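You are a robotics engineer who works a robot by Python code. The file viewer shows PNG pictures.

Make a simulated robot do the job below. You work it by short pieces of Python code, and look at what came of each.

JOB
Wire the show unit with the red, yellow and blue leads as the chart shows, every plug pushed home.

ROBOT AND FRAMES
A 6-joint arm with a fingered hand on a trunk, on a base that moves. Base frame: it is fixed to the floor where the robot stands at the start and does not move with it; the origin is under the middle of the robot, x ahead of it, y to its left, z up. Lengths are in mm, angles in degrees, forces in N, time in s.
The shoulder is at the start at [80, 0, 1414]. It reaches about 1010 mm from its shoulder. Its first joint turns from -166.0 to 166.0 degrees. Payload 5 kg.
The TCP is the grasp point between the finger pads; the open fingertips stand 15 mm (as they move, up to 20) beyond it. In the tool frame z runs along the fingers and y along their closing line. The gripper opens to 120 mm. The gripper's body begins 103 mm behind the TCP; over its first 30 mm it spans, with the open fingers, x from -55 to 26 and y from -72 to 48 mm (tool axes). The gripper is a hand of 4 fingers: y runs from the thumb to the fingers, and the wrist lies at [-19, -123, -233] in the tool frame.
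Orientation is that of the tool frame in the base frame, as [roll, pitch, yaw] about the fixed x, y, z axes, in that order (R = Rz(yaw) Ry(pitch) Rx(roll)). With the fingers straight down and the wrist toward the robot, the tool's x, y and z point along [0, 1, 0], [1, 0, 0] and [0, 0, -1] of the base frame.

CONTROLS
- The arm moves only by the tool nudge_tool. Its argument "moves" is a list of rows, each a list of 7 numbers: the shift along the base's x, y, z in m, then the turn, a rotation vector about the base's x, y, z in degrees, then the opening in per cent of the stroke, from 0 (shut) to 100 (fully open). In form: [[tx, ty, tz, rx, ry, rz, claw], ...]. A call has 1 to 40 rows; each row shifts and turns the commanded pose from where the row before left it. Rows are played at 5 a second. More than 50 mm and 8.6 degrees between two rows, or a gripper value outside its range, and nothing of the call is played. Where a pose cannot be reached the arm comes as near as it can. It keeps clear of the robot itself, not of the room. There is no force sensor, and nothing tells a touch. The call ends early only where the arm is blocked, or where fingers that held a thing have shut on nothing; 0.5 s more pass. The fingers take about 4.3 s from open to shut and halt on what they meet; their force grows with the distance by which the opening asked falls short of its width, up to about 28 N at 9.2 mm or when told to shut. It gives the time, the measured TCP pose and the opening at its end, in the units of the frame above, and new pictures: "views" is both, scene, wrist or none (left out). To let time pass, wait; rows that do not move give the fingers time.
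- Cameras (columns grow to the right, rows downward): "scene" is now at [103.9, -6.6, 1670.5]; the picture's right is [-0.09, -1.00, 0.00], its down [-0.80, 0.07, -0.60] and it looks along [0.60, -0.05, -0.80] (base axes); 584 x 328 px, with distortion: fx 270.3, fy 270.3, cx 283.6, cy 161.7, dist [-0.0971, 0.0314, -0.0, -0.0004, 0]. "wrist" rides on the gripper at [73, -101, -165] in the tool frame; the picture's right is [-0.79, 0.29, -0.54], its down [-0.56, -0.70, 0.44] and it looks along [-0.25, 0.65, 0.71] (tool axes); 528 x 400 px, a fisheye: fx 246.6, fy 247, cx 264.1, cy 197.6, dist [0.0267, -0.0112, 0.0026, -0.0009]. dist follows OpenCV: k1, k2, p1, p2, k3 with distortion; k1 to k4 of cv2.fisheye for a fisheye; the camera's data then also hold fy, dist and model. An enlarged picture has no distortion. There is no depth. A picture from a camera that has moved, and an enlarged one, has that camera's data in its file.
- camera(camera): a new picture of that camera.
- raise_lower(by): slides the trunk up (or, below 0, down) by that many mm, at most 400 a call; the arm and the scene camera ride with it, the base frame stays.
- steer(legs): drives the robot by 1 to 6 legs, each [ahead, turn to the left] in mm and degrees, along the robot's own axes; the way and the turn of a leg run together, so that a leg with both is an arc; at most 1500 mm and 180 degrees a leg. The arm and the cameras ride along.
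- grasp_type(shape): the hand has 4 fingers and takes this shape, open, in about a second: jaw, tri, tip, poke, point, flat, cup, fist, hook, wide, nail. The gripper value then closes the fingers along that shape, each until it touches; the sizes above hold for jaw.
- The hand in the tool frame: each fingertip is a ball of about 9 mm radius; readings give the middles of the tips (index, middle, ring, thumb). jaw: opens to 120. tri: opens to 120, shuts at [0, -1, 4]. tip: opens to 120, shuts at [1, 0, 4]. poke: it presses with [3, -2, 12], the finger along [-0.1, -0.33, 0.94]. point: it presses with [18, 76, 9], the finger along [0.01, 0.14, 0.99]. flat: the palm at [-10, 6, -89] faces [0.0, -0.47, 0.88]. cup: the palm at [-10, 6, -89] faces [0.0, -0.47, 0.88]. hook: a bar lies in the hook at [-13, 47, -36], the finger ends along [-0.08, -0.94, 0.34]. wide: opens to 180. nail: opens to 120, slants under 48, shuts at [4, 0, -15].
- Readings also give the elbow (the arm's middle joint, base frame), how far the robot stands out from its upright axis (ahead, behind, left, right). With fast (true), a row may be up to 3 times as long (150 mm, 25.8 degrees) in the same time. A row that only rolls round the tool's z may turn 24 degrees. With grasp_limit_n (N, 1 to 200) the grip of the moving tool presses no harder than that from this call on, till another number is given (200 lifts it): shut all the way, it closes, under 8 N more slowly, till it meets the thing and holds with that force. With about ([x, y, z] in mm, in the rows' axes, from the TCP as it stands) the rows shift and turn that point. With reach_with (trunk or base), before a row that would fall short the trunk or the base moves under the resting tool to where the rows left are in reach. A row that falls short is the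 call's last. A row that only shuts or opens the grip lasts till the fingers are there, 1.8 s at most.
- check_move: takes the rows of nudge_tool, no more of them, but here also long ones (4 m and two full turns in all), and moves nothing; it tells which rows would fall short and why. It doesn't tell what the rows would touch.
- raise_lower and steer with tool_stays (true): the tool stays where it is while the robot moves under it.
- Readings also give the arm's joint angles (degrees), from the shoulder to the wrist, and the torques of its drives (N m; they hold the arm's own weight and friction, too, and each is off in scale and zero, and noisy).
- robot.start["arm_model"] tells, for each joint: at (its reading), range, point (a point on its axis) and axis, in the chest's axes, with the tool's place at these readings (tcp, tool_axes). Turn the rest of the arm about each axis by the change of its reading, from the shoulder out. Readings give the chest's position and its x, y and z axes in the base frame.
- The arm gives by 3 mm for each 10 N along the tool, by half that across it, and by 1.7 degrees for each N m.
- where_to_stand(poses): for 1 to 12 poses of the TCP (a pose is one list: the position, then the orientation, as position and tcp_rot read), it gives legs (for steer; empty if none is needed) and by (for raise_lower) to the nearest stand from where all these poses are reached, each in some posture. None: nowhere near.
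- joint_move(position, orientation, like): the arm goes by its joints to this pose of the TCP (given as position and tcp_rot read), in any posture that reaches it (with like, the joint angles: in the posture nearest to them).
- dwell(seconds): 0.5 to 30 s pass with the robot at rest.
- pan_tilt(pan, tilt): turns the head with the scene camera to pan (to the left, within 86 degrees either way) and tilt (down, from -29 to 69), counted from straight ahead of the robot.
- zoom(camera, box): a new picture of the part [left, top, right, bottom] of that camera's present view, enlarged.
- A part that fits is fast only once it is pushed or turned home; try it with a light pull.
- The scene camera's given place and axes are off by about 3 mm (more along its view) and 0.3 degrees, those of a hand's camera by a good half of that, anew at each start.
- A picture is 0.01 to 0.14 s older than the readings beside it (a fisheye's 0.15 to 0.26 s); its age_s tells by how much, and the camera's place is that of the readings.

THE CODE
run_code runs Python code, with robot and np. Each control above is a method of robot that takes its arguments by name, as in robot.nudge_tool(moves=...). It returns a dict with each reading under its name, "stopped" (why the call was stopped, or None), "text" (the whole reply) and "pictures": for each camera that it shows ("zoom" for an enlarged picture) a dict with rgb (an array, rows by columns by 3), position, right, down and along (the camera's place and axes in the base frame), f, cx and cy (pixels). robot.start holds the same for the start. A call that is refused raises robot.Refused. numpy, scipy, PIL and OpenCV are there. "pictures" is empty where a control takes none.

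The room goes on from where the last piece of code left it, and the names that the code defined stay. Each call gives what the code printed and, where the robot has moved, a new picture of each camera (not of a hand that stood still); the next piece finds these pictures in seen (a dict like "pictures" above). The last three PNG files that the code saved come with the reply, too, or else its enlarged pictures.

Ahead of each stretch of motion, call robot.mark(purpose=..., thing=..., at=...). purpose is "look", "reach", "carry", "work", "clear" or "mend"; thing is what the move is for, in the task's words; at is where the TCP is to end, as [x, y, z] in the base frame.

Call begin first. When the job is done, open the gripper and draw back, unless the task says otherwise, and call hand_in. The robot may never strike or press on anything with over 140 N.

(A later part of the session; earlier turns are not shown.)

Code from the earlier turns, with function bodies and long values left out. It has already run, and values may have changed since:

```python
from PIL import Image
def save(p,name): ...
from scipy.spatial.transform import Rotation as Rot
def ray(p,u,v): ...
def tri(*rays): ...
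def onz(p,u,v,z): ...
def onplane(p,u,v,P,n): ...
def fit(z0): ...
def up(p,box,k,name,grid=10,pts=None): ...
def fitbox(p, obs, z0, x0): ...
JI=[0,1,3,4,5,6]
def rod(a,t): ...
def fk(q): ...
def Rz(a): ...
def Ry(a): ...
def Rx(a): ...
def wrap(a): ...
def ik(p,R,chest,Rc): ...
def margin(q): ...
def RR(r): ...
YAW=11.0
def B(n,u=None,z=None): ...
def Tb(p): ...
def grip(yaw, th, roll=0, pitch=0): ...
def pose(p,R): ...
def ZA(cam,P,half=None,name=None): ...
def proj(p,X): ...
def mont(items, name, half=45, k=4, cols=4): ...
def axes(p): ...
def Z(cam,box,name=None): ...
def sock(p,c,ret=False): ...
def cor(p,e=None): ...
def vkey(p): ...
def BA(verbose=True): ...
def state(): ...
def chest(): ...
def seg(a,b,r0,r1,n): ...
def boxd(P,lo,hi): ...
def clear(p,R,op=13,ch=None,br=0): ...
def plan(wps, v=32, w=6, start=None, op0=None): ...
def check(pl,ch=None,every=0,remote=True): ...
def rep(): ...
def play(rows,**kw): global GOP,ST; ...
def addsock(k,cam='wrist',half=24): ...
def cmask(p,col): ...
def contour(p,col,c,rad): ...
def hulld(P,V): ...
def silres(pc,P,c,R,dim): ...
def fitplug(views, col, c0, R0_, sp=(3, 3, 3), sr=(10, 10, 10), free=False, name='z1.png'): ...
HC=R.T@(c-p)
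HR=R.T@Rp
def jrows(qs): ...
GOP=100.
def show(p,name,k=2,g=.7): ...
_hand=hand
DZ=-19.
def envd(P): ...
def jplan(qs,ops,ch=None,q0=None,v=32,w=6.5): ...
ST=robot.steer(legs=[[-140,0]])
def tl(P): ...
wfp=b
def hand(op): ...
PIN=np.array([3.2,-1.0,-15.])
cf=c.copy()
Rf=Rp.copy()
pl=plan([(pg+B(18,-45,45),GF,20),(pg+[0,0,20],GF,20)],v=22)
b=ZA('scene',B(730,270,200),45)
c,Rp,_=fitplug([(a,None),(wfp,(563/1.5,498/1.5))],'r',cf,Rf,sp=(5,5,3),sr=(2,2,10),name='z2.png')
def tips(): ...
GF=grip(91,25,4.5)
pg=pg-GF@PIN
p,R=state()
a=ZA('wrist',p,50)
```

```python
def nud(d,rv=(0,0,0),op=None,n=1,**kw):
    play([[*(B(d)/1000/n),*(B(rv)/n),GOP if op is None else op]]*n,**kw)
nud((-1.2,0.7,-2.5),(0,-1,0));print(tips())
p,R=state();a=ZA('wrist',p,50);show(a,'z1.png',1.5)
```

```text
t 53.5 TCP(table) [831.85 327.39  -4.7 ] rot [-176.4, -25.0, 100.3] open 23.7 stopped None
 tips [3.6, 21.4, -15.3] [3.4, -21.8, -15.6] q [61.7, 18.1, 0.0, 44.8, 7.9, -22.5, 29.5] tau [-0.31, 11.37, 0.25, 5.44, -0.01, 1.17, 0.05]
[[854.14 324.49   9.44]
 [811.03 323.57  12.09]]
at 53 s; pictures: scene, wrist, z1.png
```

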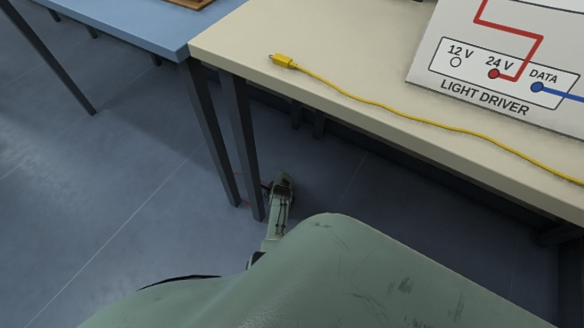

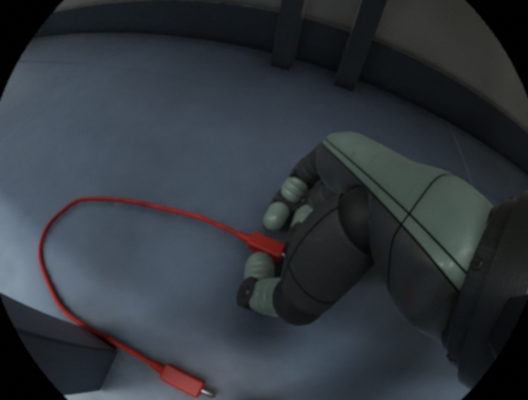

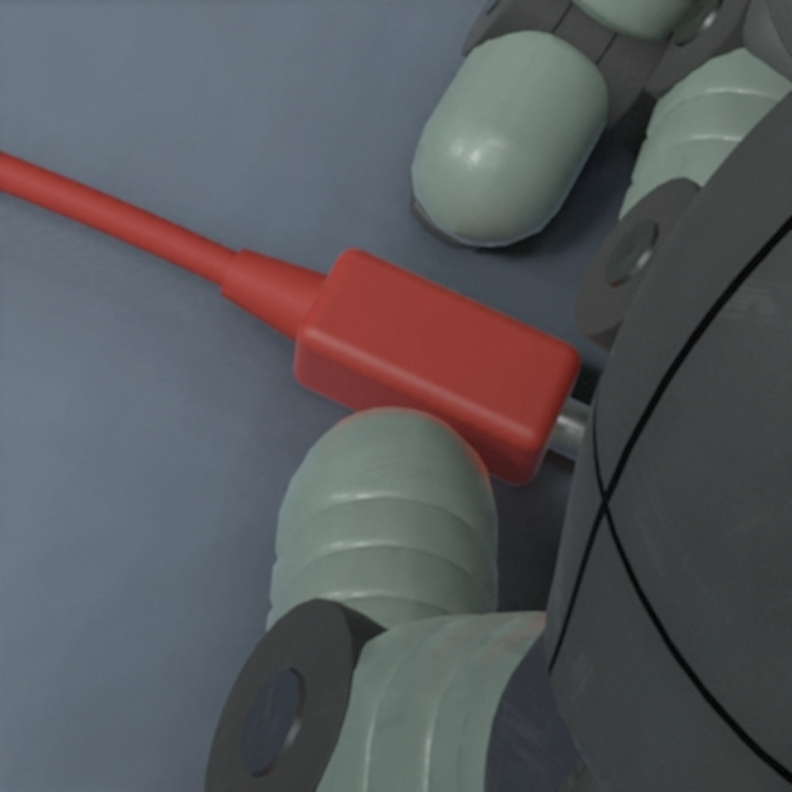

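```python
play([[0,0,-.0008,0,0,0,0],[0,0,0,0,0,0,0],[0,0,0,0,0,0,0],[0,0,0,0,0,0,0],[0,0,0,0,0,0,0]],grasp_limit_n=6);print(tips())
p,R=state();a=ZA('wrist',p,50);show(a,'z1.png',1.5)
```

```text
t 55.8 TCP(table) [830.54 327.95  -4.5 ] rot [-176.4, -25.0, 100.4] open 8.4 stopped None
 tips [4.4, 12.5, -15.9] [3.0, -16.6, -17.0] q [61.6, 18.2, 0.0, 44.6, 7.8, -22.3, 29.5] tau [0.16, 11.48, 0.47, 5.27, 0.03, 0.89, -0.01]
[[843.98 325.42  11.03]
 [814.99 323.22  13.09]]
at 56 s; pictures: scene, wrist, z1.png
```

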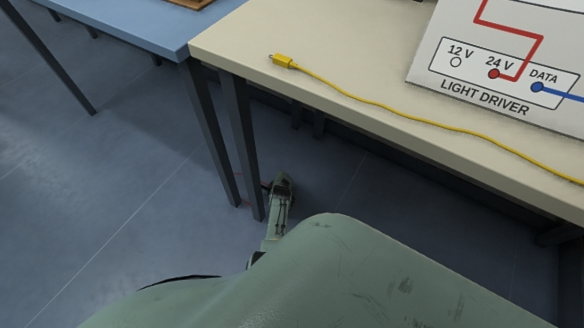

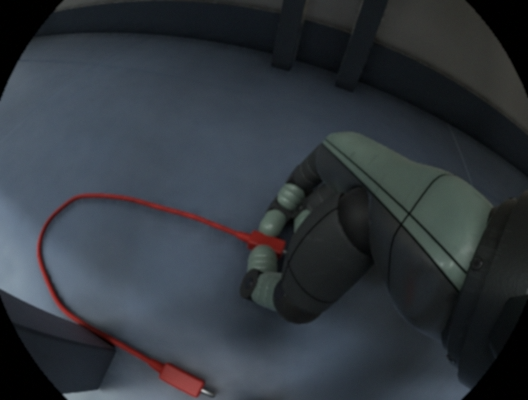

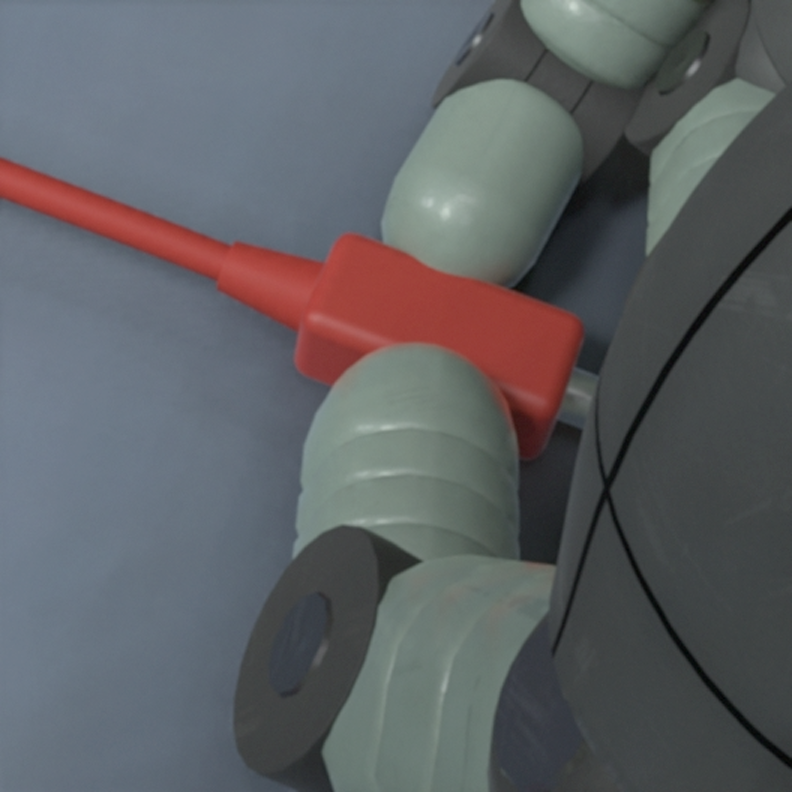

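```python
HB=[212,195,302,285]
def HZ(name='z1.png'):
    a=Z('wrist',HB);show(a,name,1.5);return a
def inhand(views,col,**kw):
    global HC,HR
    p,R=state();c,Rp,_=fitplug(views,col,p+R@HC,R@HR,**kw)
    HC=R.T@(c-p);HR=R.T@Rp
    ft=np.array(ST['fingertips'])[[0,3]]
    print('in tool',HC,'axis',HR[:,0],'tips in plug frame',(ft-HC)@HR)
    return c,Rp
p,R=state();HC=R.T@(c-p);HR=R.T@Rp
h0=HZ();inhand([(h0,None)],'r',sp=(2,2,1),name='z2.png')
play([[0,0,.004,0,0,0,0],[0,0,.008,0,0,0,0],[0,0,.008,0,0,0,0],[0,0,.006,0,0,0,0]])
h1=HZ();inhand([(h1,None)],'r',sp=(1,.3,2),name='z3.png')
```

```text
d [-2.   -0.08  1.33 -6.29 -1.69  3.92] sd [0.09 0.24 0.45 2.89 1.2  0.74] dim [27.6  12.81 11.8   2.08  9.2 ] shift [0. 0.] cost 48.6
centre [830.53 326.35   7.46] tip [829.75 303.41   8.93] roll,pitch,yaw [ -5.9   -3.67 -91.96]
in tool [  3.6   -0.71 -11.5 ] axis [-0.88 -0.05 -0.48] tips in plug frame [[  0.69  13.04   4.9 ]
 [  4.01 -15.9    3.77]]
t 56.7 TCP(table) [828.93 327.04  -3.8 ] rot [-176.2, -24.8, 100.3] open 8.3 stopped None
 tips [4.4, 12.5, -15.9] [2.6, -17.6, -16.8] q [61.6, 18.0, 0.0, 45.1, 7.7, -22.7, 29.6] tau [0.67, 12.64, 0.41, 6.06, 0.14, 1.59, 0.05]
d [-0.49  0.19  0.32  4.1   1.22  0.89] sd [0.08 0.23 0.36 2.13 1.   0.65] dim [27.6  12.81 11.8   2.08  9.2 ] shift [-0.  0.] cost 50.7
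centre [829.21 325.98   8.42] tip [828.74 303.01   9.46] roll,pitch,yaw [ -2.03  -2.59 -91.16]
in tool [  4.17  -0.48 -11.54] axis [-0.89 -0.04 -0.46] tips in plug frame [[  1.29  13.13   3.68]
 [  4.46 -16.87   4.35]]
at 57 s; pictures: scene, wrist, z2.png, z1.png, z3.png
```

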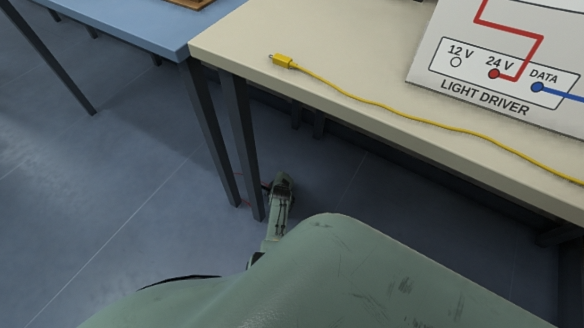

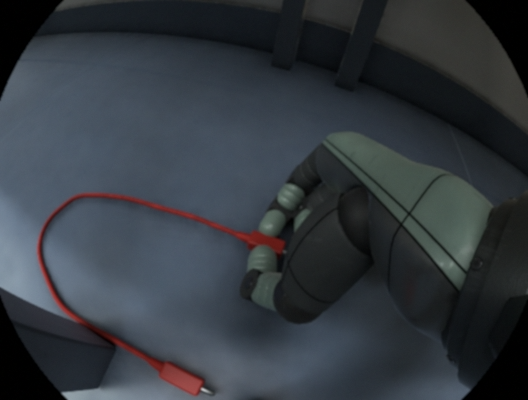

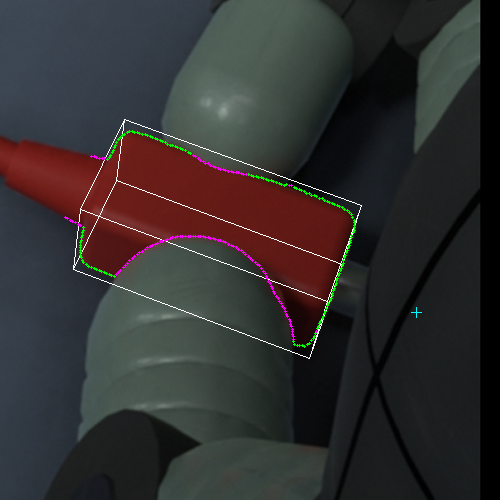

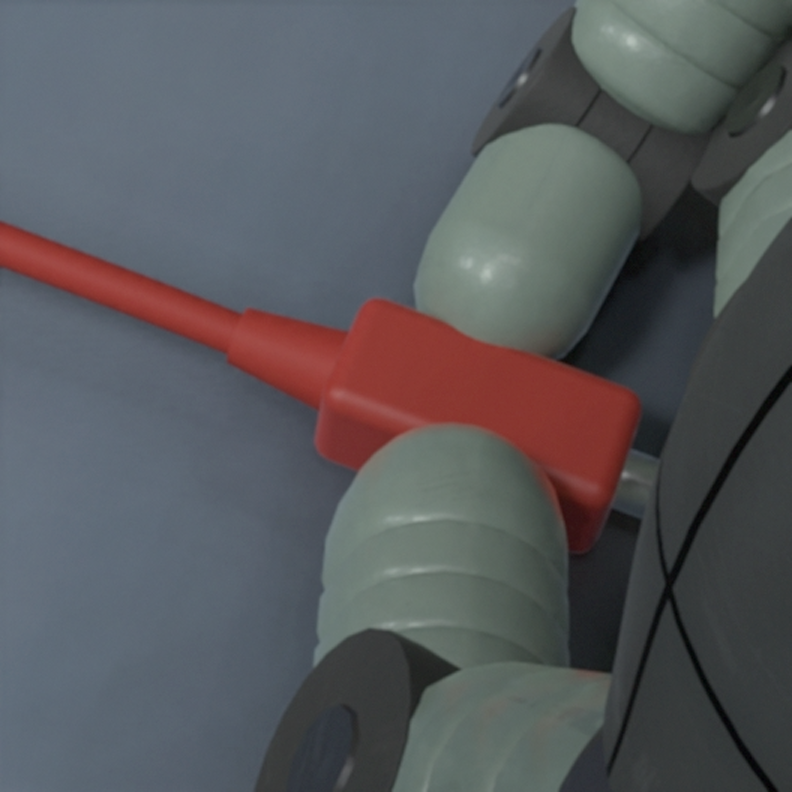

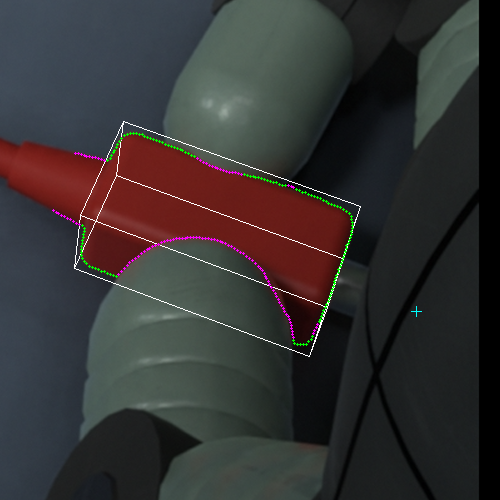

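```python
print(ST['text'])
print(robot.check_move(moves=[[0,0,.004,0,0,0,0],[0,0,.008,0,0,0,0],[0,0,.008,0,0,0,0],[0,0,.006,0,0,0,0]])['text'])
print(robot.check_move(moves=[[.004,0,.004,0,0,0,0],[.006,0,.008,0,0,0,0],[.006,0,.008,0,0,0,0],[.004,0,.006,0,0,0,0]])['text'])
```

```text
clock: 56.7
position: [751.3, 479.2, -3.8]
tcp_rot: [-176.2, -24.8, 100.3]
opening: 8.3
shape: nail
fingertips: [[4.4, 12.5, -15.9], [-11.4, -4.3, -66.2], [-33.4, -6.7, -75.2], [2.6, -17.6, -16.8]]
joint angles: [61.6, 18.0, 0.0, 45.1, 7.7, -22.7, 29.6]
joint torques: [0.67, 12.64, 0.41, 6.06, 0.14, 1.59, 0.05]
elbow: [444.9, 168.1, 395.4]
out of reach, approached as far as the arm can: row 2 (row 2: the arm would meet the robot's body; short by 8.0 mm and 0.0 degrees)
joints allow a turn about the tool's z of: [60.0, 0.0]
trunk travel left (down, up): [-48.0, 792.0]
robot x, y, heading: [330.2, -15.5, 100.1]
stands out: [423.0, 296.0, 338.0, 568.0]
chest position: [330.3, -14.3, 770.1]
chest axes: [[-0.1744, 0.9847, 0.0], [-0.9847, -0.1744, 0.0001], [0.0001, 0.0, 1.0]]
head pan, tilt: [-57.9, 56.0]
would fall short: row 1, 2, 3, 4 (row 1: the arm would meet the robot's body; short by 4.0 mm and 0.0 degrees; another posture of the arm reaches the last pose; with reach_with the robot looks for a place from which the rows are in reach)
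fingertips at the last pose, as now bent (base frame): [[764.0, 480.0, 36.0], [758.0, 442.0, 77.0], [761.0, 418.0, 75.0], [736.0, 471.0, 39.0]]
every row is in reach
fingertips at the last pose, as now bent (base frame): [[784.0, 480.0, 36.0], [778.0, 442.0, 77.0], [781.0, 418.0, 75.0], [756.0, 471.0, 39.0]]
at 57 s; pictures: scene, wrist
```

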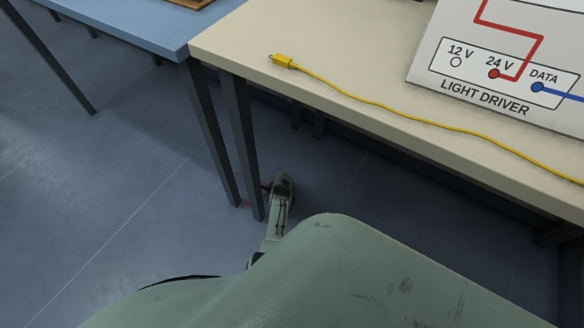

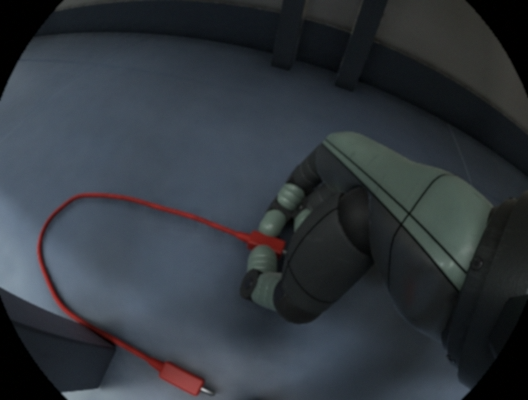

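```python
def play(rows,**kw):
    global ST,GOP
    rows=np.array(rows['rows'] if isinstance(rows,dict) else rows,float)
    for i in range(0,len(rows),40):
        ST=robot.nudge_tool(moves=rows[i:i+40].tolist(),**kw);GOP=float(rows[i:i+40][-1,6])
        if ST['stopped'] or 'out of reach' in ST['text']: print(ST['text']);rep();return False
    rep();return True
def go(pl,**kw):
    check(pl,remote=False);t=robot.check_move(moves=pl['rows'][:40].tolist())['text']
    if 'every row' not in t: print('NOT PLAYED',t);return False
    return play(pl,**kw)
robot.mark(purpose='mend',thing='red lead on the floor',at=B(830,20,170).tolist())
go(plan([(B(850,305,22),grip(93,25,7),0),(B(860,170,70),grip(95,18,10),0),(B(820,20,190),grip(88,5,12),0)],v=22))
h2=HZ();inhand([(h2,None)],'r',sp=(1,.3,2),name='z3.png')
```

```text
20 rows; joint margin 31.7 {'chart': (289.5, 'wrist', 19), 'unit': (343.0, 'wrist', 19), 'table': (197.0, 'wrist', 19), 'blue': (375.0, 'arm', 1), 'wall': (731.3, 'wrist', 19), 'legs': (9.6, 'cam', 0), 'floor': (3.7, 'tips', 0)}
t 61.2 TCP(table) [820.11  19.07 189.5 ] rot [-167.9, -5.2, 97.7] open 7.7 stopped None
 tips [4.4, 12.5, -15.9] [3.5, -17.4, -16.3] q [91.8, 7.2, 0.0, 101.0, 4.5, -83.2, 2.1] tau [-0.19, 10.72, 0.56, 7.34, 0.17, 1.0, 0.13]
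d [-1.73  0.2  -0.36  4.21 -1.67  3.22] sd [0.08 0.25 0.46 1.74 1.04 0.58] dim [27.6  12.81 11.8   2.08  9.2 ] shift [0.   0.01] cost 51.7
centre [822.35  23.53 200.2 ] tip [823.84   2.42 209.22] roll,pitch,yaw [ -8.   -23.08 -85.95]
in tool [  5.53  -0.21 -10.43] axis [-0.87  0.02 -0.49] tips in plug frame [[  3.86  12.99   2.99]
 [  4.36 -16.79   5.77]]
at 62 s; pictures: scene, wrist, z1.png, z3.png
```

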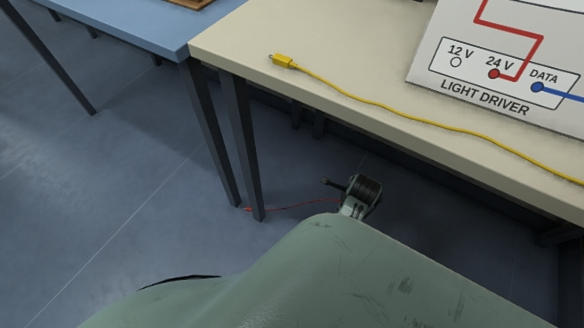

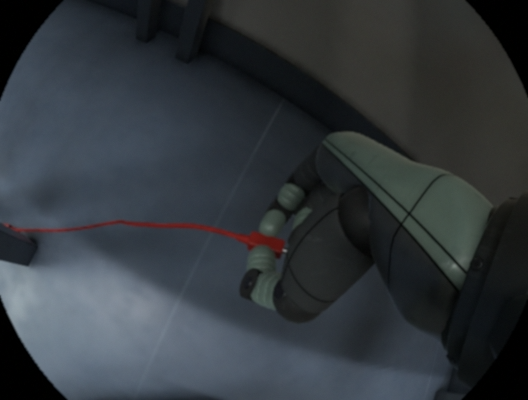

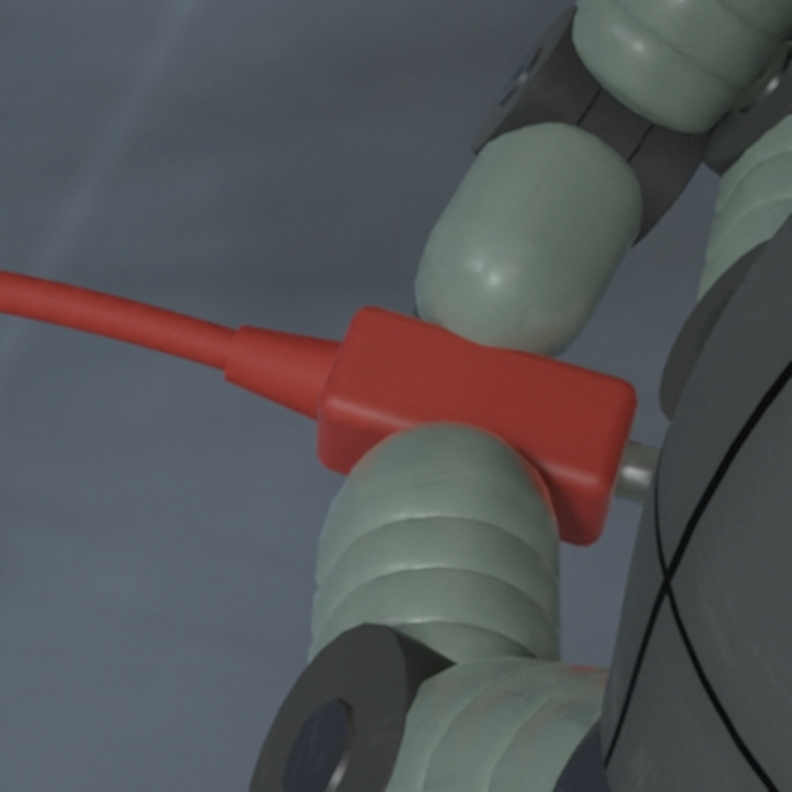

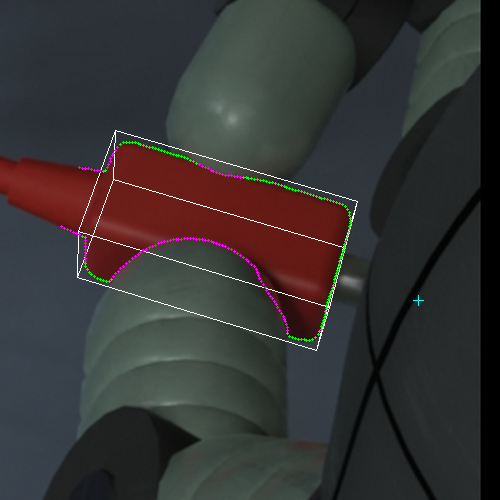

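```python
a=Z('wrist',[0,185,90,275]);show(a,'z1.png',1.5,.6)
b=Z('scene',[228,190,308,235]);show(b,'z2.png',2,.6)
Image.new('RGB',(8,8)).save('z3.png')
```

```text
at 62 s; pictures: z1.png, z2.png, z3.png
```

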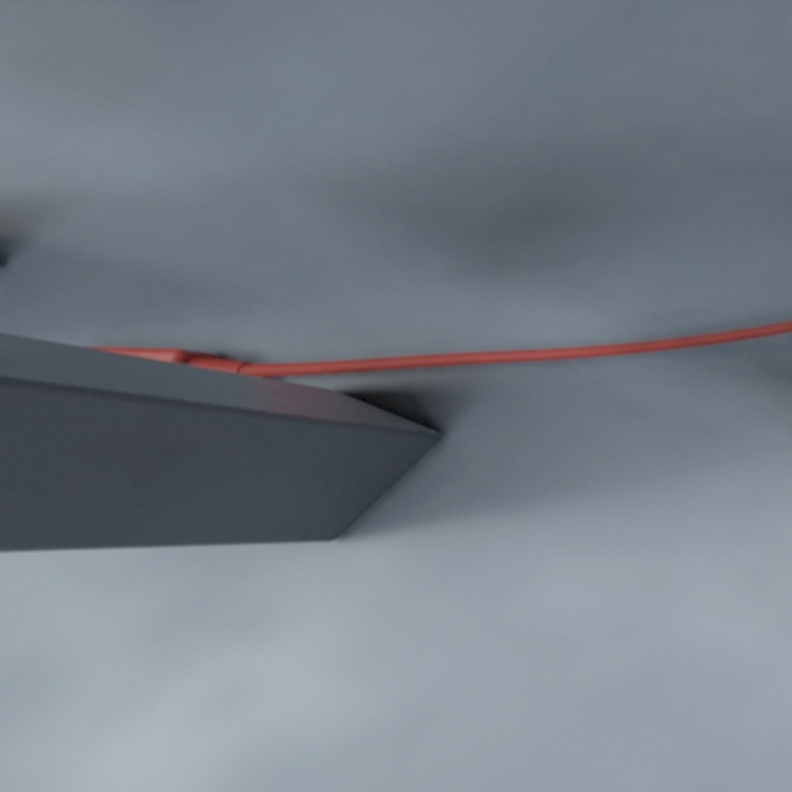

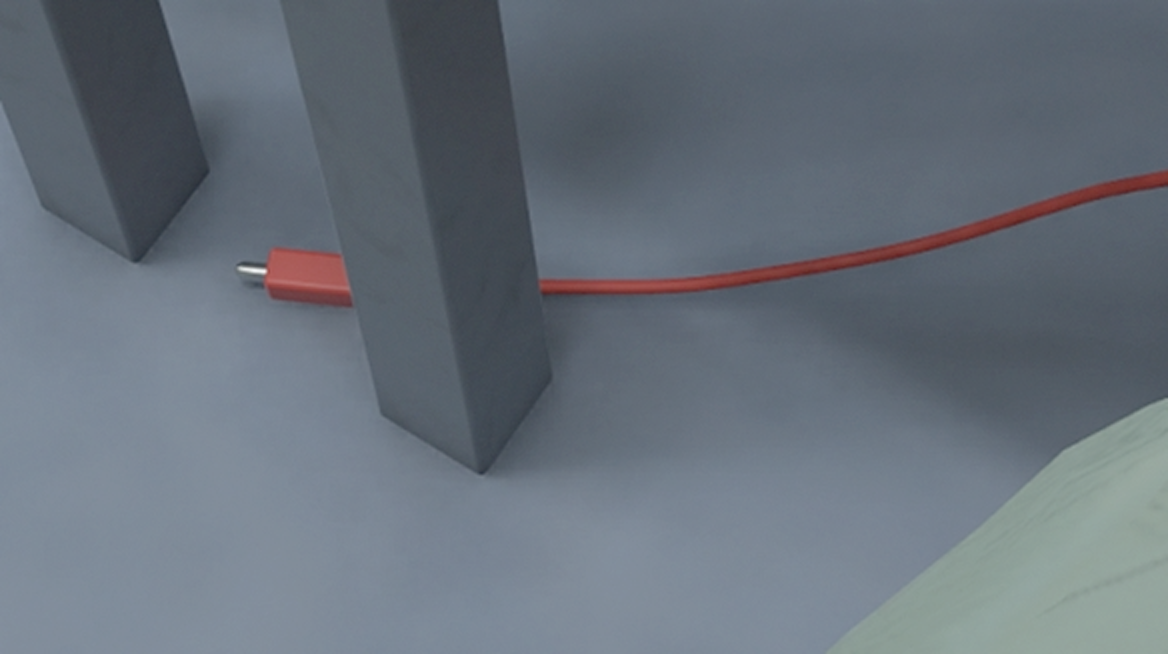

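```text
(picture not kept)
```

```python
qa=clear(B(825,-50,330),grip(80,-12,8))[0];print(qa)
qs=[qa,(88,-2,133,-35,-108,10),(58,-7,135,-45,-111,10),(25,-5,134,-45,-108,10),(-12,0,132,-40,-100,10)]
pl=jplan(qs,[0]*5,v=28,w=6);check(pl,every=3)
```

```text
[  90.18   14.04    0.    116.64  -14.17 -102.32   -2.43]
0 [824.  18. 197.] [ 92.   8. 102.   4. -84.   2.] (282.9, 'wrist') (335.7, 'wrist')
3 [839.  -8. 256.] [ 91.  12. 107.  -2. -92.  -1.] (224.2, 'wrist') (282.2, 'wrist')
6 [829. -42. 318.] [  90.   14.  115.  -12. -101.   -2.] (164.5, 'wrist') (250.6, 'wrist')
9 [786. -73. 341.] [  90.   10.  123.  -22. -105.    1.] (149.1, 'wrist') (275.5, 'wrist')
12 [723. -93. 330.] [  89.    3.  130.  -30. -107.    7.] (173.9, 'wrist') (324.5, 'wrist')
15 [663. -92. 319.] [  84.   -4.  134.  -39. -109.   10.] (207.3, 'wrist') (369.2, 'wrist')
18 [651. -28. 318.] [  69.   -6.  135.  -44. -111.   10.] (241.4, 'wrist') (397.1, 'wrist')
21 [645.  36. 318.] [  57.   -7.  135.  -45. -111.   10.] (278.6, 'wrist') (424.7, 'wrist')
24 [637. 100. 320.] [  46.   -7.  135.  -45. -110.   10.] (316.2, 'wrist') (437.9, 'palm')
27 [621. 163. 323.] [  35.   -6.  134.  -45. -109.   10.] (356.1, 'wrist') (450.2, 'palm')
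30 [595. 223. 328.] [  25.   -5.  134.  -45. -108.   10.] (397.2, 'wrist') (471.1, 'palm')
33 [559. 278. 332.] [  16.   -4.  134.  -45. -107.   10.] (436.9, 'wrist') (500.8, 'palm')
36 [515. 329. 337.] [   7.   -3.  133.  -43. -105.   10.] (473.5, 'wrist') (540.6, 'curl')
39 [464. 372. 343.] [  -2.   -2.  133.  -42. -103.   10.] (507.6, 'wrist') (588.5, 'curl')
42 [405. 408. 349.] [  -9.   -0.  132.  -41. -101.   10.] (526.5, 'arm') (643.2, 'curl')
44 [385. 418. 352.] [ -12.    0.  132.  -40. -100.   10.] (527.9, 'arm') (662.4, 'palm')
45 rows; joint margin 4.0 {'chart': (145.8, 'wrist', 8), 'unit': (249.9, 'wrist', 7), 'table': (53.7, 'wrist', 8), 'blue': (179.9, 'wrist', 27), 'wall': (644.9, 'curl', 14), 'legs': (26.9, 'index', 29), 'floor': (197.4, 'tips', 0)}
every row is in reach
fingertips at the last pose, as now bent (base frame): [[379.0, 468.0, 354.0], [366.0, 454.0, 404.0], [379.0, 443.0, 422.0], [368.0, 443.0, 355.0]]
at 62 s; pictures: scene, wrist
```

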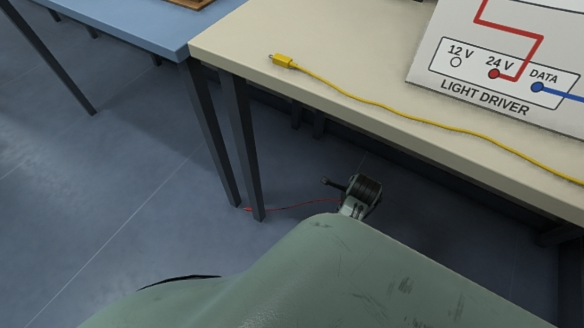

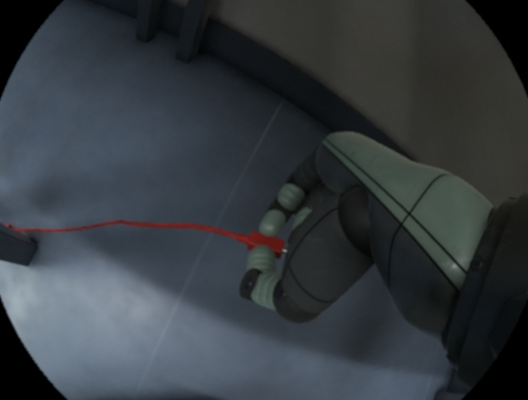

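```python
qs=[qa,(78,5,131,-25,-109,5),(54,-6,135,-28,-111,8),(25,-7,134,-28,-110,8),(0,-3,133,-28,-102,8)]
pl=jplan(qs,[0]*5,v=30,w=6);check(pl,every=3,remote=False)
robot.mark(purpose='mend',thing='red lead on the floor',at=pl['P'][-1].tolist())
if min(clear(p,R,13)[1]['legs'][0] for p,R in zip(pl['P'],pl['R']))>20:
    go(pl)
    h3=HZ();inhand([(h3,None)],'r',sp=(1,.3,2),name='z3.png')
```

```text
0 [824.  17. 197.] [ 92.   8. 101.   4. -84.   2.] (283.0, 'wrist') (335.7, 'wrist')
3 [841. -15. 255.] [ 92.  12. 106.  -3. -92.  -1.] (224.6, 'wrist') (281.5, 'wrist')
6 [828. -47. 323.] [  90.   14.  115.  -13. -101.   -2.] (160.5, 'wrist') (249.8, 'wrist')
9 [768. -18. 350.] [  83.    8.  128.  -23. -108.    3.] (149.6, 'wrist') (293.9, 'wrist')
12 [710.  37. 329.] [  72.    1.  133.  -26. -110.    6.] (199.2, 'wrist') (349.3, 'wrist')
15 [656.  85. 305.] [  61.   -4.  135.  -28. -111.    8.] (255.1, 'wrist') (401.5, 'wrist')
18 [620. 140. 295.] [  49.   -6.  135.  -28. -111.    8.] (303.1, 'wrist') (442.0, 'wrist')
21 [583. 196. 291.] [  37.   -7.  135.  -28. -111.    8.] (350.7, 'wrist') (482.9, 'wrist')
24 [539. 245. 287.] [  25.   -7.  134.  -28. -110.    8.] (399.3, 'wrist') (529.0, 'palm')
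27 [497. 296. 292.] [  15.   -6.  134.  -28. -108.    8.] (442.3, 'wrist') (565.0, 'palm')
30 [455. 348. 305.] [   6.   -4.  133.  -28. -104.    8.] (478.2, 'wrist') (601.2, 'palm')
33 [423. 381. 316.] [   0.   -3.  133.  -28. -102.    8.] (500.4, 'wrist') (629.1, 'palm')
34 rows; joint margin 4.0 {'chart': (141.4, 'wrist', 8), 'unit': (249.8, 'wrist', 6), 'table': (46.7, 'wrist', 8), 'blue': (184.1, 'wrist', 20), 'wall': (703.0, 'curl', 7), 'legs': (44.2, 'index', 21), 'floor': (197.2, 'tips', 0)}
34 rows; joint margin 4.0 {'chart': (141.4, 'wrist', 8), 'unit': (249.8, 'wrist', 6), 'table': (46.7, 'wrist', 8), 'blue': (184.1, 'wrist', 20), 'wall': (703.0, 'curl', 7), 'legs': (44.2, 'index', 21), 'floor': (197.2, 'tips', 0)}
t 69.2 TCP(table) [422.67 381.05 317.1 ] rot [-176.5, 16.6, 164.2] open 8.1 stopped None
 tips [4.4, 12.5, -15.9] [3.5, -17.4, -16.3] q [0.2, -2.8, 0.0, 133.0, -27.7, -102.3, 7.7] tau [0.28, 6.74, 0.35, 6.33, -0.41, 1.23, 0.34]
d [ 2.17 -0.48 -6.46 15.88 -1.27  0.6 ] sd [0.08 0.24 0.51 1.89 1.02 0.42] dim [27.6  12.81 11.8   2.08  9.2 ] shift [-0.   -0.01] cost 69.7
centre [420.93 382.3  322.54] tip [435.44 376.31 339.35] roll,pitch,yaw [ 15.22 -46.94 -22.44]
in tool [ 0.48 -0.03 -5.83] axis [-0.86  0.02 -0.51] tips in plug frame [[  2.    15.52   5.36]
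 [  2.35 -12.37  16.19]]
at 70 s; pictures: scene, wrist, z1.png, z3.png
```

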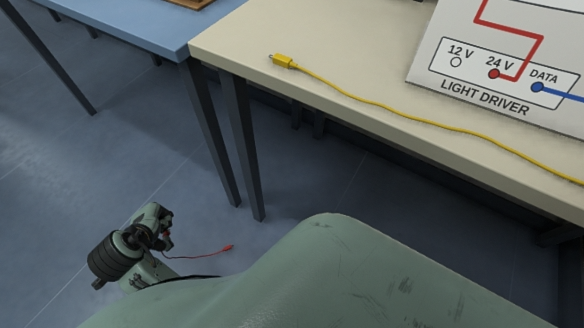

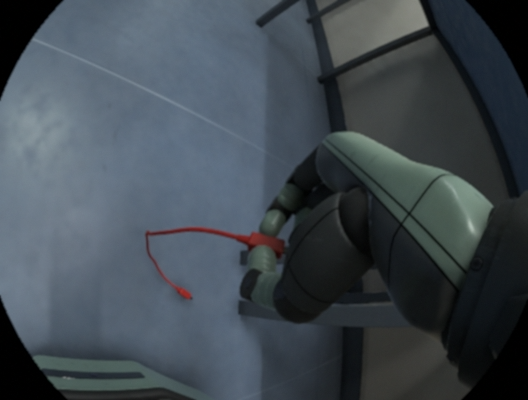

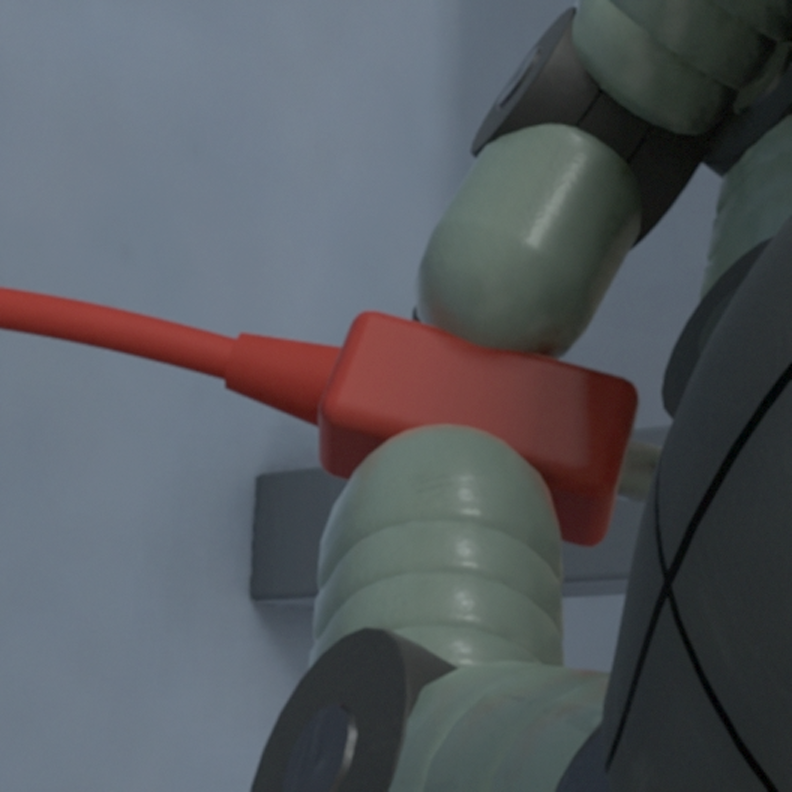

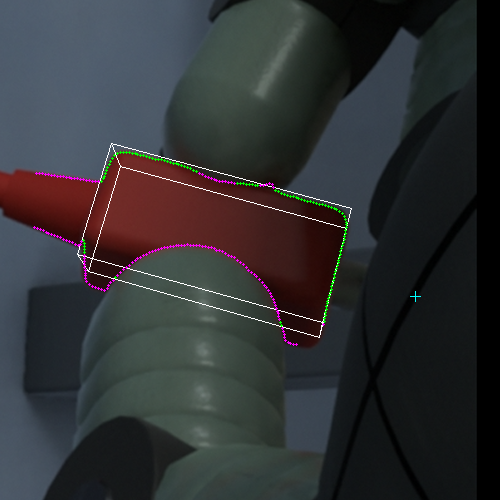

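```python
HC=np.array([4.5,-.4,-11.2]);HR=Rot.align_vectors([[-.87,.02,-.49],[.49,0,-.87]],[[1,0,0],[0,0,1]])[0].as_matrix()
def PP(P,R_): return B(P)-R_@PIN
ch0=chest()
ps={'layA':((750,190,793),grip(230,25)),'pickB':((860,200,793),grip(70,25)),'pickA':((750,190,793),grip(50,25)),'24':((965,168,815),grip(0,25)),'IN':((965,243,962),grip(0,25,0)),'yel1':((669,160,793),grip(90,20)),'pD':((963,-62,815),grip(0,25)),
 'top':((830,230,1270),grip(170,-50,0)),'top2':((830,230,1270),grip(140,-45,-15)),'mid':((790,110,1080),grip(180,-25,0))}
for fw,tz in ((0,1400),(150,1440),(230,1440)):
    ch=(ch0[0]+fw*ch0[1][:,0],ch0[1]);ch[0][2]=tz;print(fw,tz)
    for k,(P,R_) in ps.items():
        q,c=clear(PP(P,R_),R_,13,ch);print('  ',k,None if q is None else (q[JI].round(),round(margin(q))),c['chart'],c['unit'])
```

```text
0 1400
   layA None (97.7, 'cam') (17.6, 'wrist')
   pickB (array([ 70.,   4.,  90.,  -9., -51.,  50.]), 57) (108.5, 'flange') (62.5, 'index')
   pickA (array([ 55.,  -9., 104., -33., -65.,  89.]), 43) (97.1, 'curl') (184.7, 'index')
   24 (array([ 61.,  36.,  44., -44., -83., 134.]), 32) (145.8, 'palm') (4.9, 'cam')
   IN (array([  55.,   42.,   59.,  -45., -101.,  124.]), 14) (183.9, 'curl') (9.1, 'tips')
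   yel1 (array([ 74., -21., 115.,   8., -53.,  20.]), 32) (87.3, 'curl') (246.7, 'index')
   pD (array([ 83.,  22.,  68., -41., -75., 110.]), 40) (-0.7, 'wrist') (4.4, 'cam')
   top (array([  67.,   37.,  135.,   12., -113.,  -65.]), 2) (239.6, 'arm') (188.2, 'tips')
   top2 (array([  56.,   32.,  137.,  -19., -102.,  -44.]), 10) (279.2, 'arm') (185.3, 'tips')
   mid (array([  91.,   19.,  126.,   43., -115.,  -71.]), 0) (100.0, 'thumb') (157.6, 'curl')
150 1440
   layA (array([  85.,   43.,   20.,   11., -105., -128.]), 10) (97.7, 'cam') (17.6, 'wrist')
   pickB (array([ 92.,   1.,  87.,  12., -45.,  21.]), 60) (108.5, 'flange') (62.5, 'index')
   pickA (array([ 83., -16., 103., -16., -46.,  62.]), 44) (97.1, 'curl') (184.7, 'index')
   24 (array([ 74.,  26.,  55., -44., -74., 123.]), 41) (145.8, 'palm') (4.9, 'cam')
   IN (array([ 67.,  29.,  76., -43., -96., 112.]), 19) (183.9, 'curl') (9.1, 'tips')
   yel1 (array([111., -19., 107.,  33., -61., -25.]), 40) (87.3, 'curl') (246.7, 'index')
   pD (array([ 99.,  24.,  59., -39., -58., 102.]), 57) (-0.7, 'wrist') (4.4, 'cam')
   top (array([  92.,   29.,  140.,   34., -112.,  -71.]), 3) (274.3, 'arm') (188.2, 'tips')
   top2 (array([  81.,   22.,  146.,    4., -101.,  -49.]), 1) (290.1, 'thumb') (185.3, 'tips')
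   mid (array([ 112.,   18.,  118.,   51., -118.,  -88.]), -3) (100.0, 'thumb') (157.6, 'curl')
230 1440
   layA (array([  92.,   42.,   23.,    5., -108., -135.]), 7) (97.7, 'cam') (17.6, 'wrist')
   pickB (array([103.,   2.,  85.,  22., -48.,   5.]), 61) (108.5, 'flange') (62.5, 'index')
   pickA (array([100., -16., 103.,   0., -43.,  37.]), 44) (97.1, 'curl') (184.7, 'index')
   24 (array([ 83.,  23.,  60., -43., -69., 115.]), 46) (145.8, 'palm') (4.9, 'cam')
   IN (array([ 75.,  25.,  82., -42., -92., 105.]), 23) (183.9, 'curl') (9.1, 'tips')
   yel1 (array([126., -14., 103.,  38., -71., -38.]), 38) (87.3, 'curl') (246.7, 'index')
   pD (array([107.,  28.,  53., -36., -52.,  96.]), 51) (-0.7, 'wrist') (4.4, 'cam')
   top (array([ 105.,   29.,  138.,   46., -112.,  -74.]), 3) (288.1, 'thumb') (188.2, 'tips')
   top2 (array([  96.,   22.,  146.,   18., -102.,  -52.]), 1) (290.1, 'thumb') (185.3, 'tips')
   mid (array([ 121.,   22.,  112.,   54., -122.,  -95.]), -7) (100.0, 'thumb') (157.6, 'curl')
at 70 s; pictures: none, as the robot has not moved
```

```python
robot.mark(purpose='mend',thing='red lead back to the table',at=B(425,530,987).tolist())
ST=robot.raise_lower(by=400);print(ST['stopped'],ST['opening'])
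if ST['opening']>4:
    ST=robot.raise_lower(by=270);print(ST['stopped'],ST['opening'])
if ST['opening']>4:
    ST=robot.steer(legs=[[150,0]])
rep();print(Tb(chest()[0]))
h4=HZ()
```

```text
None 8.1
None 8.1
t 81.0 TCP(table) [423.87 533.42 983.1 ] rot [-176.8, 16.9, 164.3] open 8.1 stopped None
 tips [4.4, 12.5, -15.9] [3.5, -17.4, -16.3] q [0.0, -3.0, 0.0, 133.1, -28.1, -102.1, 7.9] tau [-0.07, 6.07, 0.85, 6.28, -0.61, 1.12, 0.2]
[ 323.82   78.96 1438.7 ]
at 83 s; pictures: scene, wrist, z1.png
```

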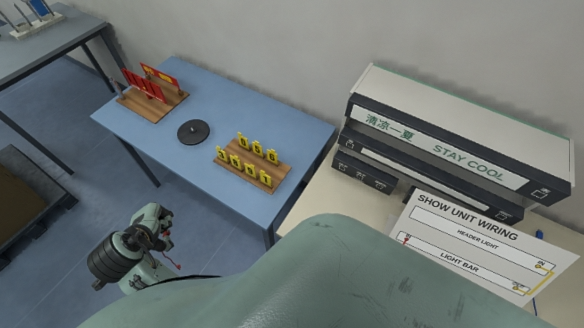

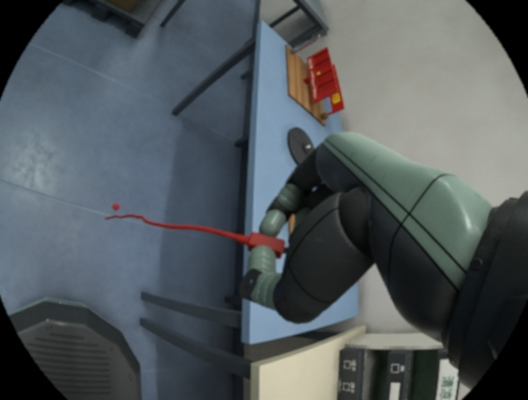

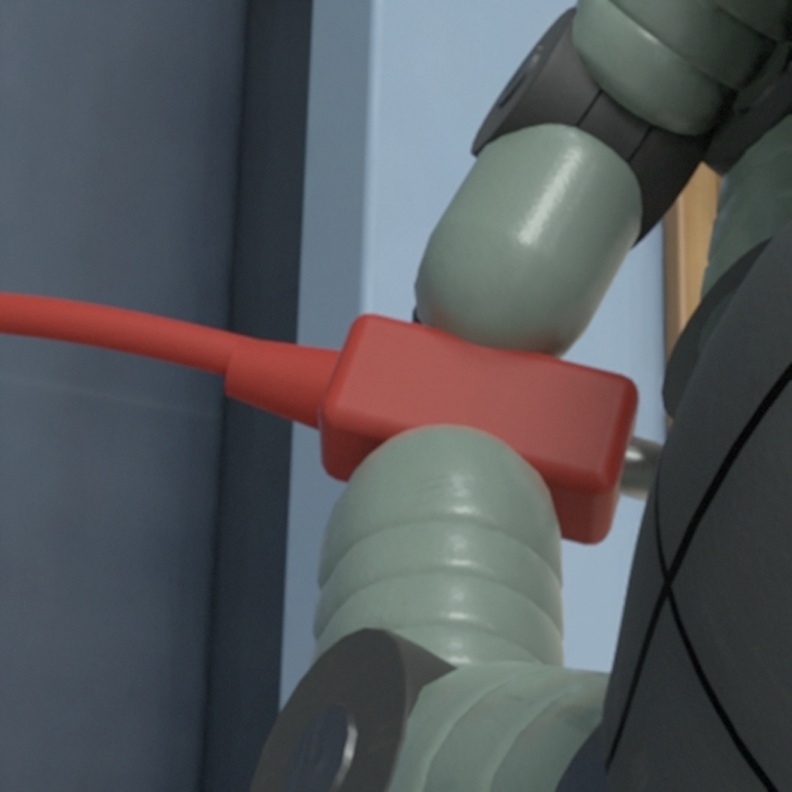

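```python
def pic(cam):
    p=dict(robot.camera(camera=cam)['pictures'][cam]);p['cam']=cam;p['F']=axes(p);return p
a=Z('wrist',[92,185,142,235]);b=Z('scene',[145,238,205,278]);show(a,'z1.png',1);show(b,'z2.png',1)
s=pic('scene');w=pic('wrist')
X,e=tri(ray(cor(s),178,266.5),ray(cor(w),115.5,206.5));p,R=state();print(Tb(X),e,Tb(p+R@HC))
for q in [(271,194),(291,167),(214,160)]: print(Tb(onz(cor(s),*q,780)))
qs=[(0,8,141,-70,-102,0),(25,14,141,-85,-98,-5),(60,25,138,-50,-88,-25),clear(PP((895,175,1262),grip(130,-55,-20)),grip(130,-55,-20))[0]]
pl=jplan(qs,[0]*4,v=26,w=6);check(pl,every=3)
print([Tb(R[:,0]).round(2).tolist() for R in pl['R'][::4]])
```

```text
[376.05 630.09 602.06] [9.69 9.69] [417.21 537.02 992.51]
[759.82 427.97 780.  ]
[903.5  425.48 780.  ]
[767.77 712.89 780.  ]
0 [428. 536. 988.] [   0.   -3.  133.  -29. -102.    8.] (440.9, 'arm') (575.9, 'curl')
3 [ 464.  538. 1029.] [  -0.   -1.  136.  -38. -102.    6.] (446.5, 'arm') (547.2, 'curl')
6 [ 499.  533. 1079.] [  -0.    2.  138.  -49. -102.    5.] (454.1, 'arm') (515.1, 'curl')
9 [ 530.  518. 1129.] [  -0.    5.  140.  -59. -102.    3.] (463.6, 'arm') (486.2, 'curl')
12 [ 555.  496. 1179.] [   0.    8.  141.  -71. -102.   -0.] (476.6, 'arm') (466.3, 'curl')
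15 [ 594.  459. 1206.] [   5.   10.  141.  -77. -101.   -2.] (476.5, 'arm') (426.7, 'curl')
18 [ 633.  414. 1226.] [  12.   11.  141.  -81. -100.   -3.] (469.5, 'arm') (376.8, 'index')
21 [ 667.  364. 1245.] [ 20.  13. 141. -84. -99.  -4.] (458.9, 'arm') (333.5, 'index')
24 [ 705.  312. 1266.] [ 30.  15. 141. -84. -97.  -7.] (414.8, 'tips') (297.1, 'index')
27 [ 765.  274. 1289.] [ 42.  20. 140. -74. -94. -13.] (376.8, 'tips') (257.0, 'index')
30 [ 828.  243. 1310.] [ 54.  24. 138. -58. -90. -21.] (351.7, 'thumb') (227.1, 'tips')
33 [ 876.  200. 1313.] [ 66.  25. 138. -41. -86. -30.] (315.7, 'thumb') (201.8, 'tips')
36 [ 905.  165. 1291.] [ 78.  22. 137. -20. -81. -42.] (271.8, 'thumb') (167.0, 'tips')
39 [ 906.  166. 1257.] [ 83.  18. 137.  -9. -78. -48.] (242.6, 'thumb') (136.8, 'tips')
40 rows; joint margin 6.0 {'chart': (242.6, 'thumb', 39), 'unit': (136.8, 'tips', 39), 'table': (252.9, 'arm', 38), 'blue': (211.8, 'arm', 30), 'wall': (915.8, 'arm', 39), 'legs': (313.5, 'arm', 34), 'floor': (970.0, 'arm', 0)}
every row is in reach
fingertips at the last pose, as now bent (base frame): [[853.0, 350.0, 1267.0], [811.0, 346.0, 1299.0], [809.0, 334.0, 1320.0], [836.0, 327.0, 1259.0]]
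[[-0.85, 0.44, -0.3], [-0.72, 0.57, -0.4], [-0.54, 0.7, -0.46], [-0.32, 0.81, -0.49], [-0.08, 0.86, -0.5], [0.15, 0.85, -0.5], [0.33, 0.8, -0.5], [0.31, 0.78, -0.54], [0.18, 0.76, -0.63], [-0.03, 0.67, -0.74]]
at 91 s; pictures: scene, wrist, z1.png, z2.png
```

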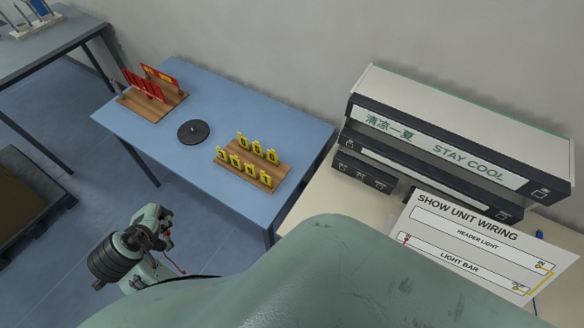

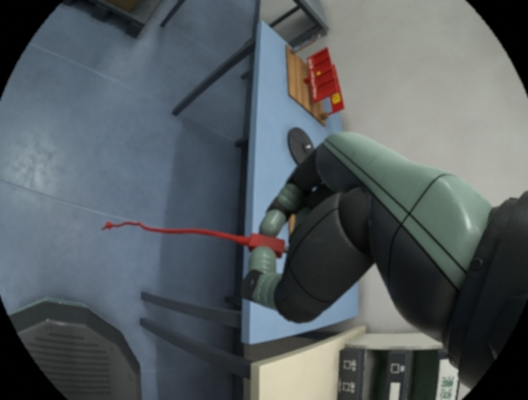

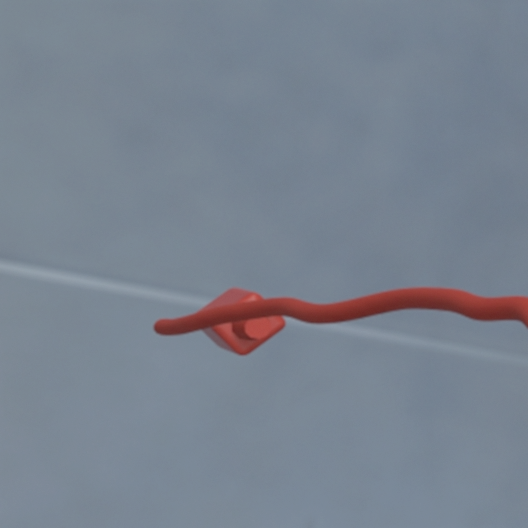

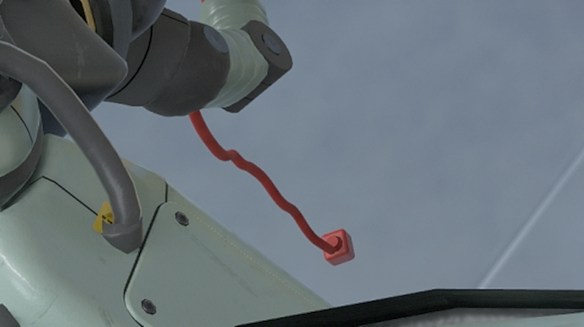

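```python
GT=grip(130,-55,-20)
qs=[(0,14,141,-68,-92,0),(28,16,141,-80,-94,-8),(62,21,139,-48,-85,-27),ik(PP((872,138,1268),GT),GT,*chest())[0]]
pl=jplan(qs,[0]*4,v=29,w=6.5)
ws=[((855,112,1215),grip(128,-50,-17)),((810,72,1130),grip(125,-40,-10)),((750,80,1030),grip(130,-20)),((735,155,915),grip(150,0)),((768,215,835),grip(178,18)),((785,235,805),grip(190,26))]
wl=[(PP(P,R_),R_,0) for P,R_ in ws]
pl2=plan(wl,v=22,start=(pl['P'][-1],pl['R'][-1]))
print(Tb(pl['P'][::3]).round().tolist())
check(pl2,every=3,remote=False)
```

```text
[[428.0, 539.0, 989.0], [458.0, 563.0, 1038.0], [491.0, 580.0, 1099.0], [522.0, 582.0, 1164.0], [551.0, 567.0, 1226.0], [588.0, 525.0, 1259.0], [635.0, 471.0, 1266.0], [675.0, 412.0, 1270.0], [709.0, 347.0, 1275.0], [756.0, 284.0, 1284.0], [822.0, 236.0, 1295.0], [870.0, 177.0, 1292.0], [888.0, 127.0, 1273.0]]
0 [ 882.  126. 1257.] [ 90.  16. 142.  -2. -81. -51.] (225.4, 'thumb') (150.8, 'tips')
3 [ 866.  104. 1209.] [ 94.  11. 141.   3. -81. -52.] (180.6, 'thumb') (126.6, 'index')
6 [ 841.   75. 1159.] [100.   7. 141.   8. -82. -53.] (135.2, 'tips') (123.1, 'index')
9 [ 814.   64. 1112.] [104.   4. 140.  12. -85. -54.] (109.9, 'tips') (135.7, 'curl')
12 [ 784.   69. 1066.] [107.   2. 138.  17. -92. -55.] (106.0, 'curl') (155.1, 'curl')
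15 [ 758.   74. 1022.] [110.   1. 133.  23. -98. -56.] (95.6, 'curl') (173.8, 'curl')
18 [744.  91. 977.] [ 111.    1.  127.   29. -100.  -59.] (98.5, 'curl') (181.6, 'curl')
21 [737. 126. 933.] [ 110.    1.  119.   34. -100.  -63.] (111.2, 'curl') (182.6, 'curl')
24 [739. 159. 894.] [ 107.    4.  108.   37. -102.  -67.] (107.3, 'palm') (174.1, 'curl')
27 [749. 185. 860.] [ 102.   10.   94.   38. -105.  -73.] (76.0, 'wrist') (157.9, 'palm')
30 [762. 209. 830.] [  98.   19.   74.   38. -107.  -81.] (28.9, 'wrist') (101.1, 'wrist')
33 [776. 229. 800.] [  93.   32.   46.   34. -105.  -91.] (62.3, 'wrist') (34.8, 'wrist')
35 [781. 235. 790.] [ 91.  41.  26.  32. -99. -97.] (88.2, 'wrist') (12.6, 'wrist')
36 rows; joint margin 5.4 {'chart': (28.9, 'wrist', 30), 'unit': (12.6, 'wrist', 35), 'table': (12.6, 'tips', 35), 'blue': (55.2, 'index', 35), 'wall': (778.1, 'wrist', 19), 'legs': (79.4, 'index', 35), 'floor': (792.9, 'tips', 35)}
at 91 s; pictures: none, as the robot has not moved
```

```python
robot.mark(purpose='mend',thing='red lead back to the table',at=B(772,235,792).tolist())
ws=[((855,112,1215),grip(128,-50,-17)),((810,72,1130),grip(125,-40,-10)),((752,80,1030),grip(130,-20)),((738,160,915),grip(150,0)),((762,220,835),grip(178,18)),((775,235,808),grip(190,26))]
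wl=[(PP(P,R_),R_,0) for P,R_ in ws]
if go(pl):
    s=pic('scene');show(s,'z1.png',1.5,1);w=pic('wrist');show(w,'z2.png',1.5,1)
    if ST['opening']>4: go(plan(wl,v=22))
```

```text
39 rows; joint margin 5.3 {'chart': (231.4, 'thumb', 38), 'unit': (154.6, 'tips', 38), 'table': (252.6, 'arm', 36), 'blue': (216.4, 'arm', 31), 'wall': (898.1, 'arm', 38), 'legs': (313.9, 'arm', 33), 'floor': (970.1, 'arm', 0)}
t 100.8 TCP(table) [ 884.78  124.87 1263.4 ] rot [147.3, 50.3, 115.0] open 7.2 stopped None
 tips [4.8, 12.5, -13.6] [3.5, -17.4, -16.3] q [89.0, 16.7, 0.0, 141.8, -2.2, -81.3, -51.2] tau [0.32, 11.63, 0.22, 4.83, -0.05, 2.26, 0.36]
36 rows; joint margin 5.4 {'chart': (35.4, 'wrist', 31), 'unit': (22.6, 'wrist', 35), 'table': (15.6, 'tips', 35), 'blue': (55.2, 'index', 35), 'wall': (779.9, 'wrist', 19), 'legs': (74.6, 'index', 35), 'floor': (795.9, 'tips', 35)}
t 110.8 TCP(table) [771.87 235.24 795.3 ] rot [-179.7, -26.1, -159.4] open 6.8 stopped None
 tips [4.8, 11.0, -14.2] [2.9, -15.8, -16.6] q [90.9, 36.2, 0.0, 36.6, 32.1, -103.4, -93.7] tau [0.84, 16.39, 0.52, 5.48, 0.94, -1.33, 0.17]
at 111 s; pictures: scene, wrist, z1.png, z2.png
```

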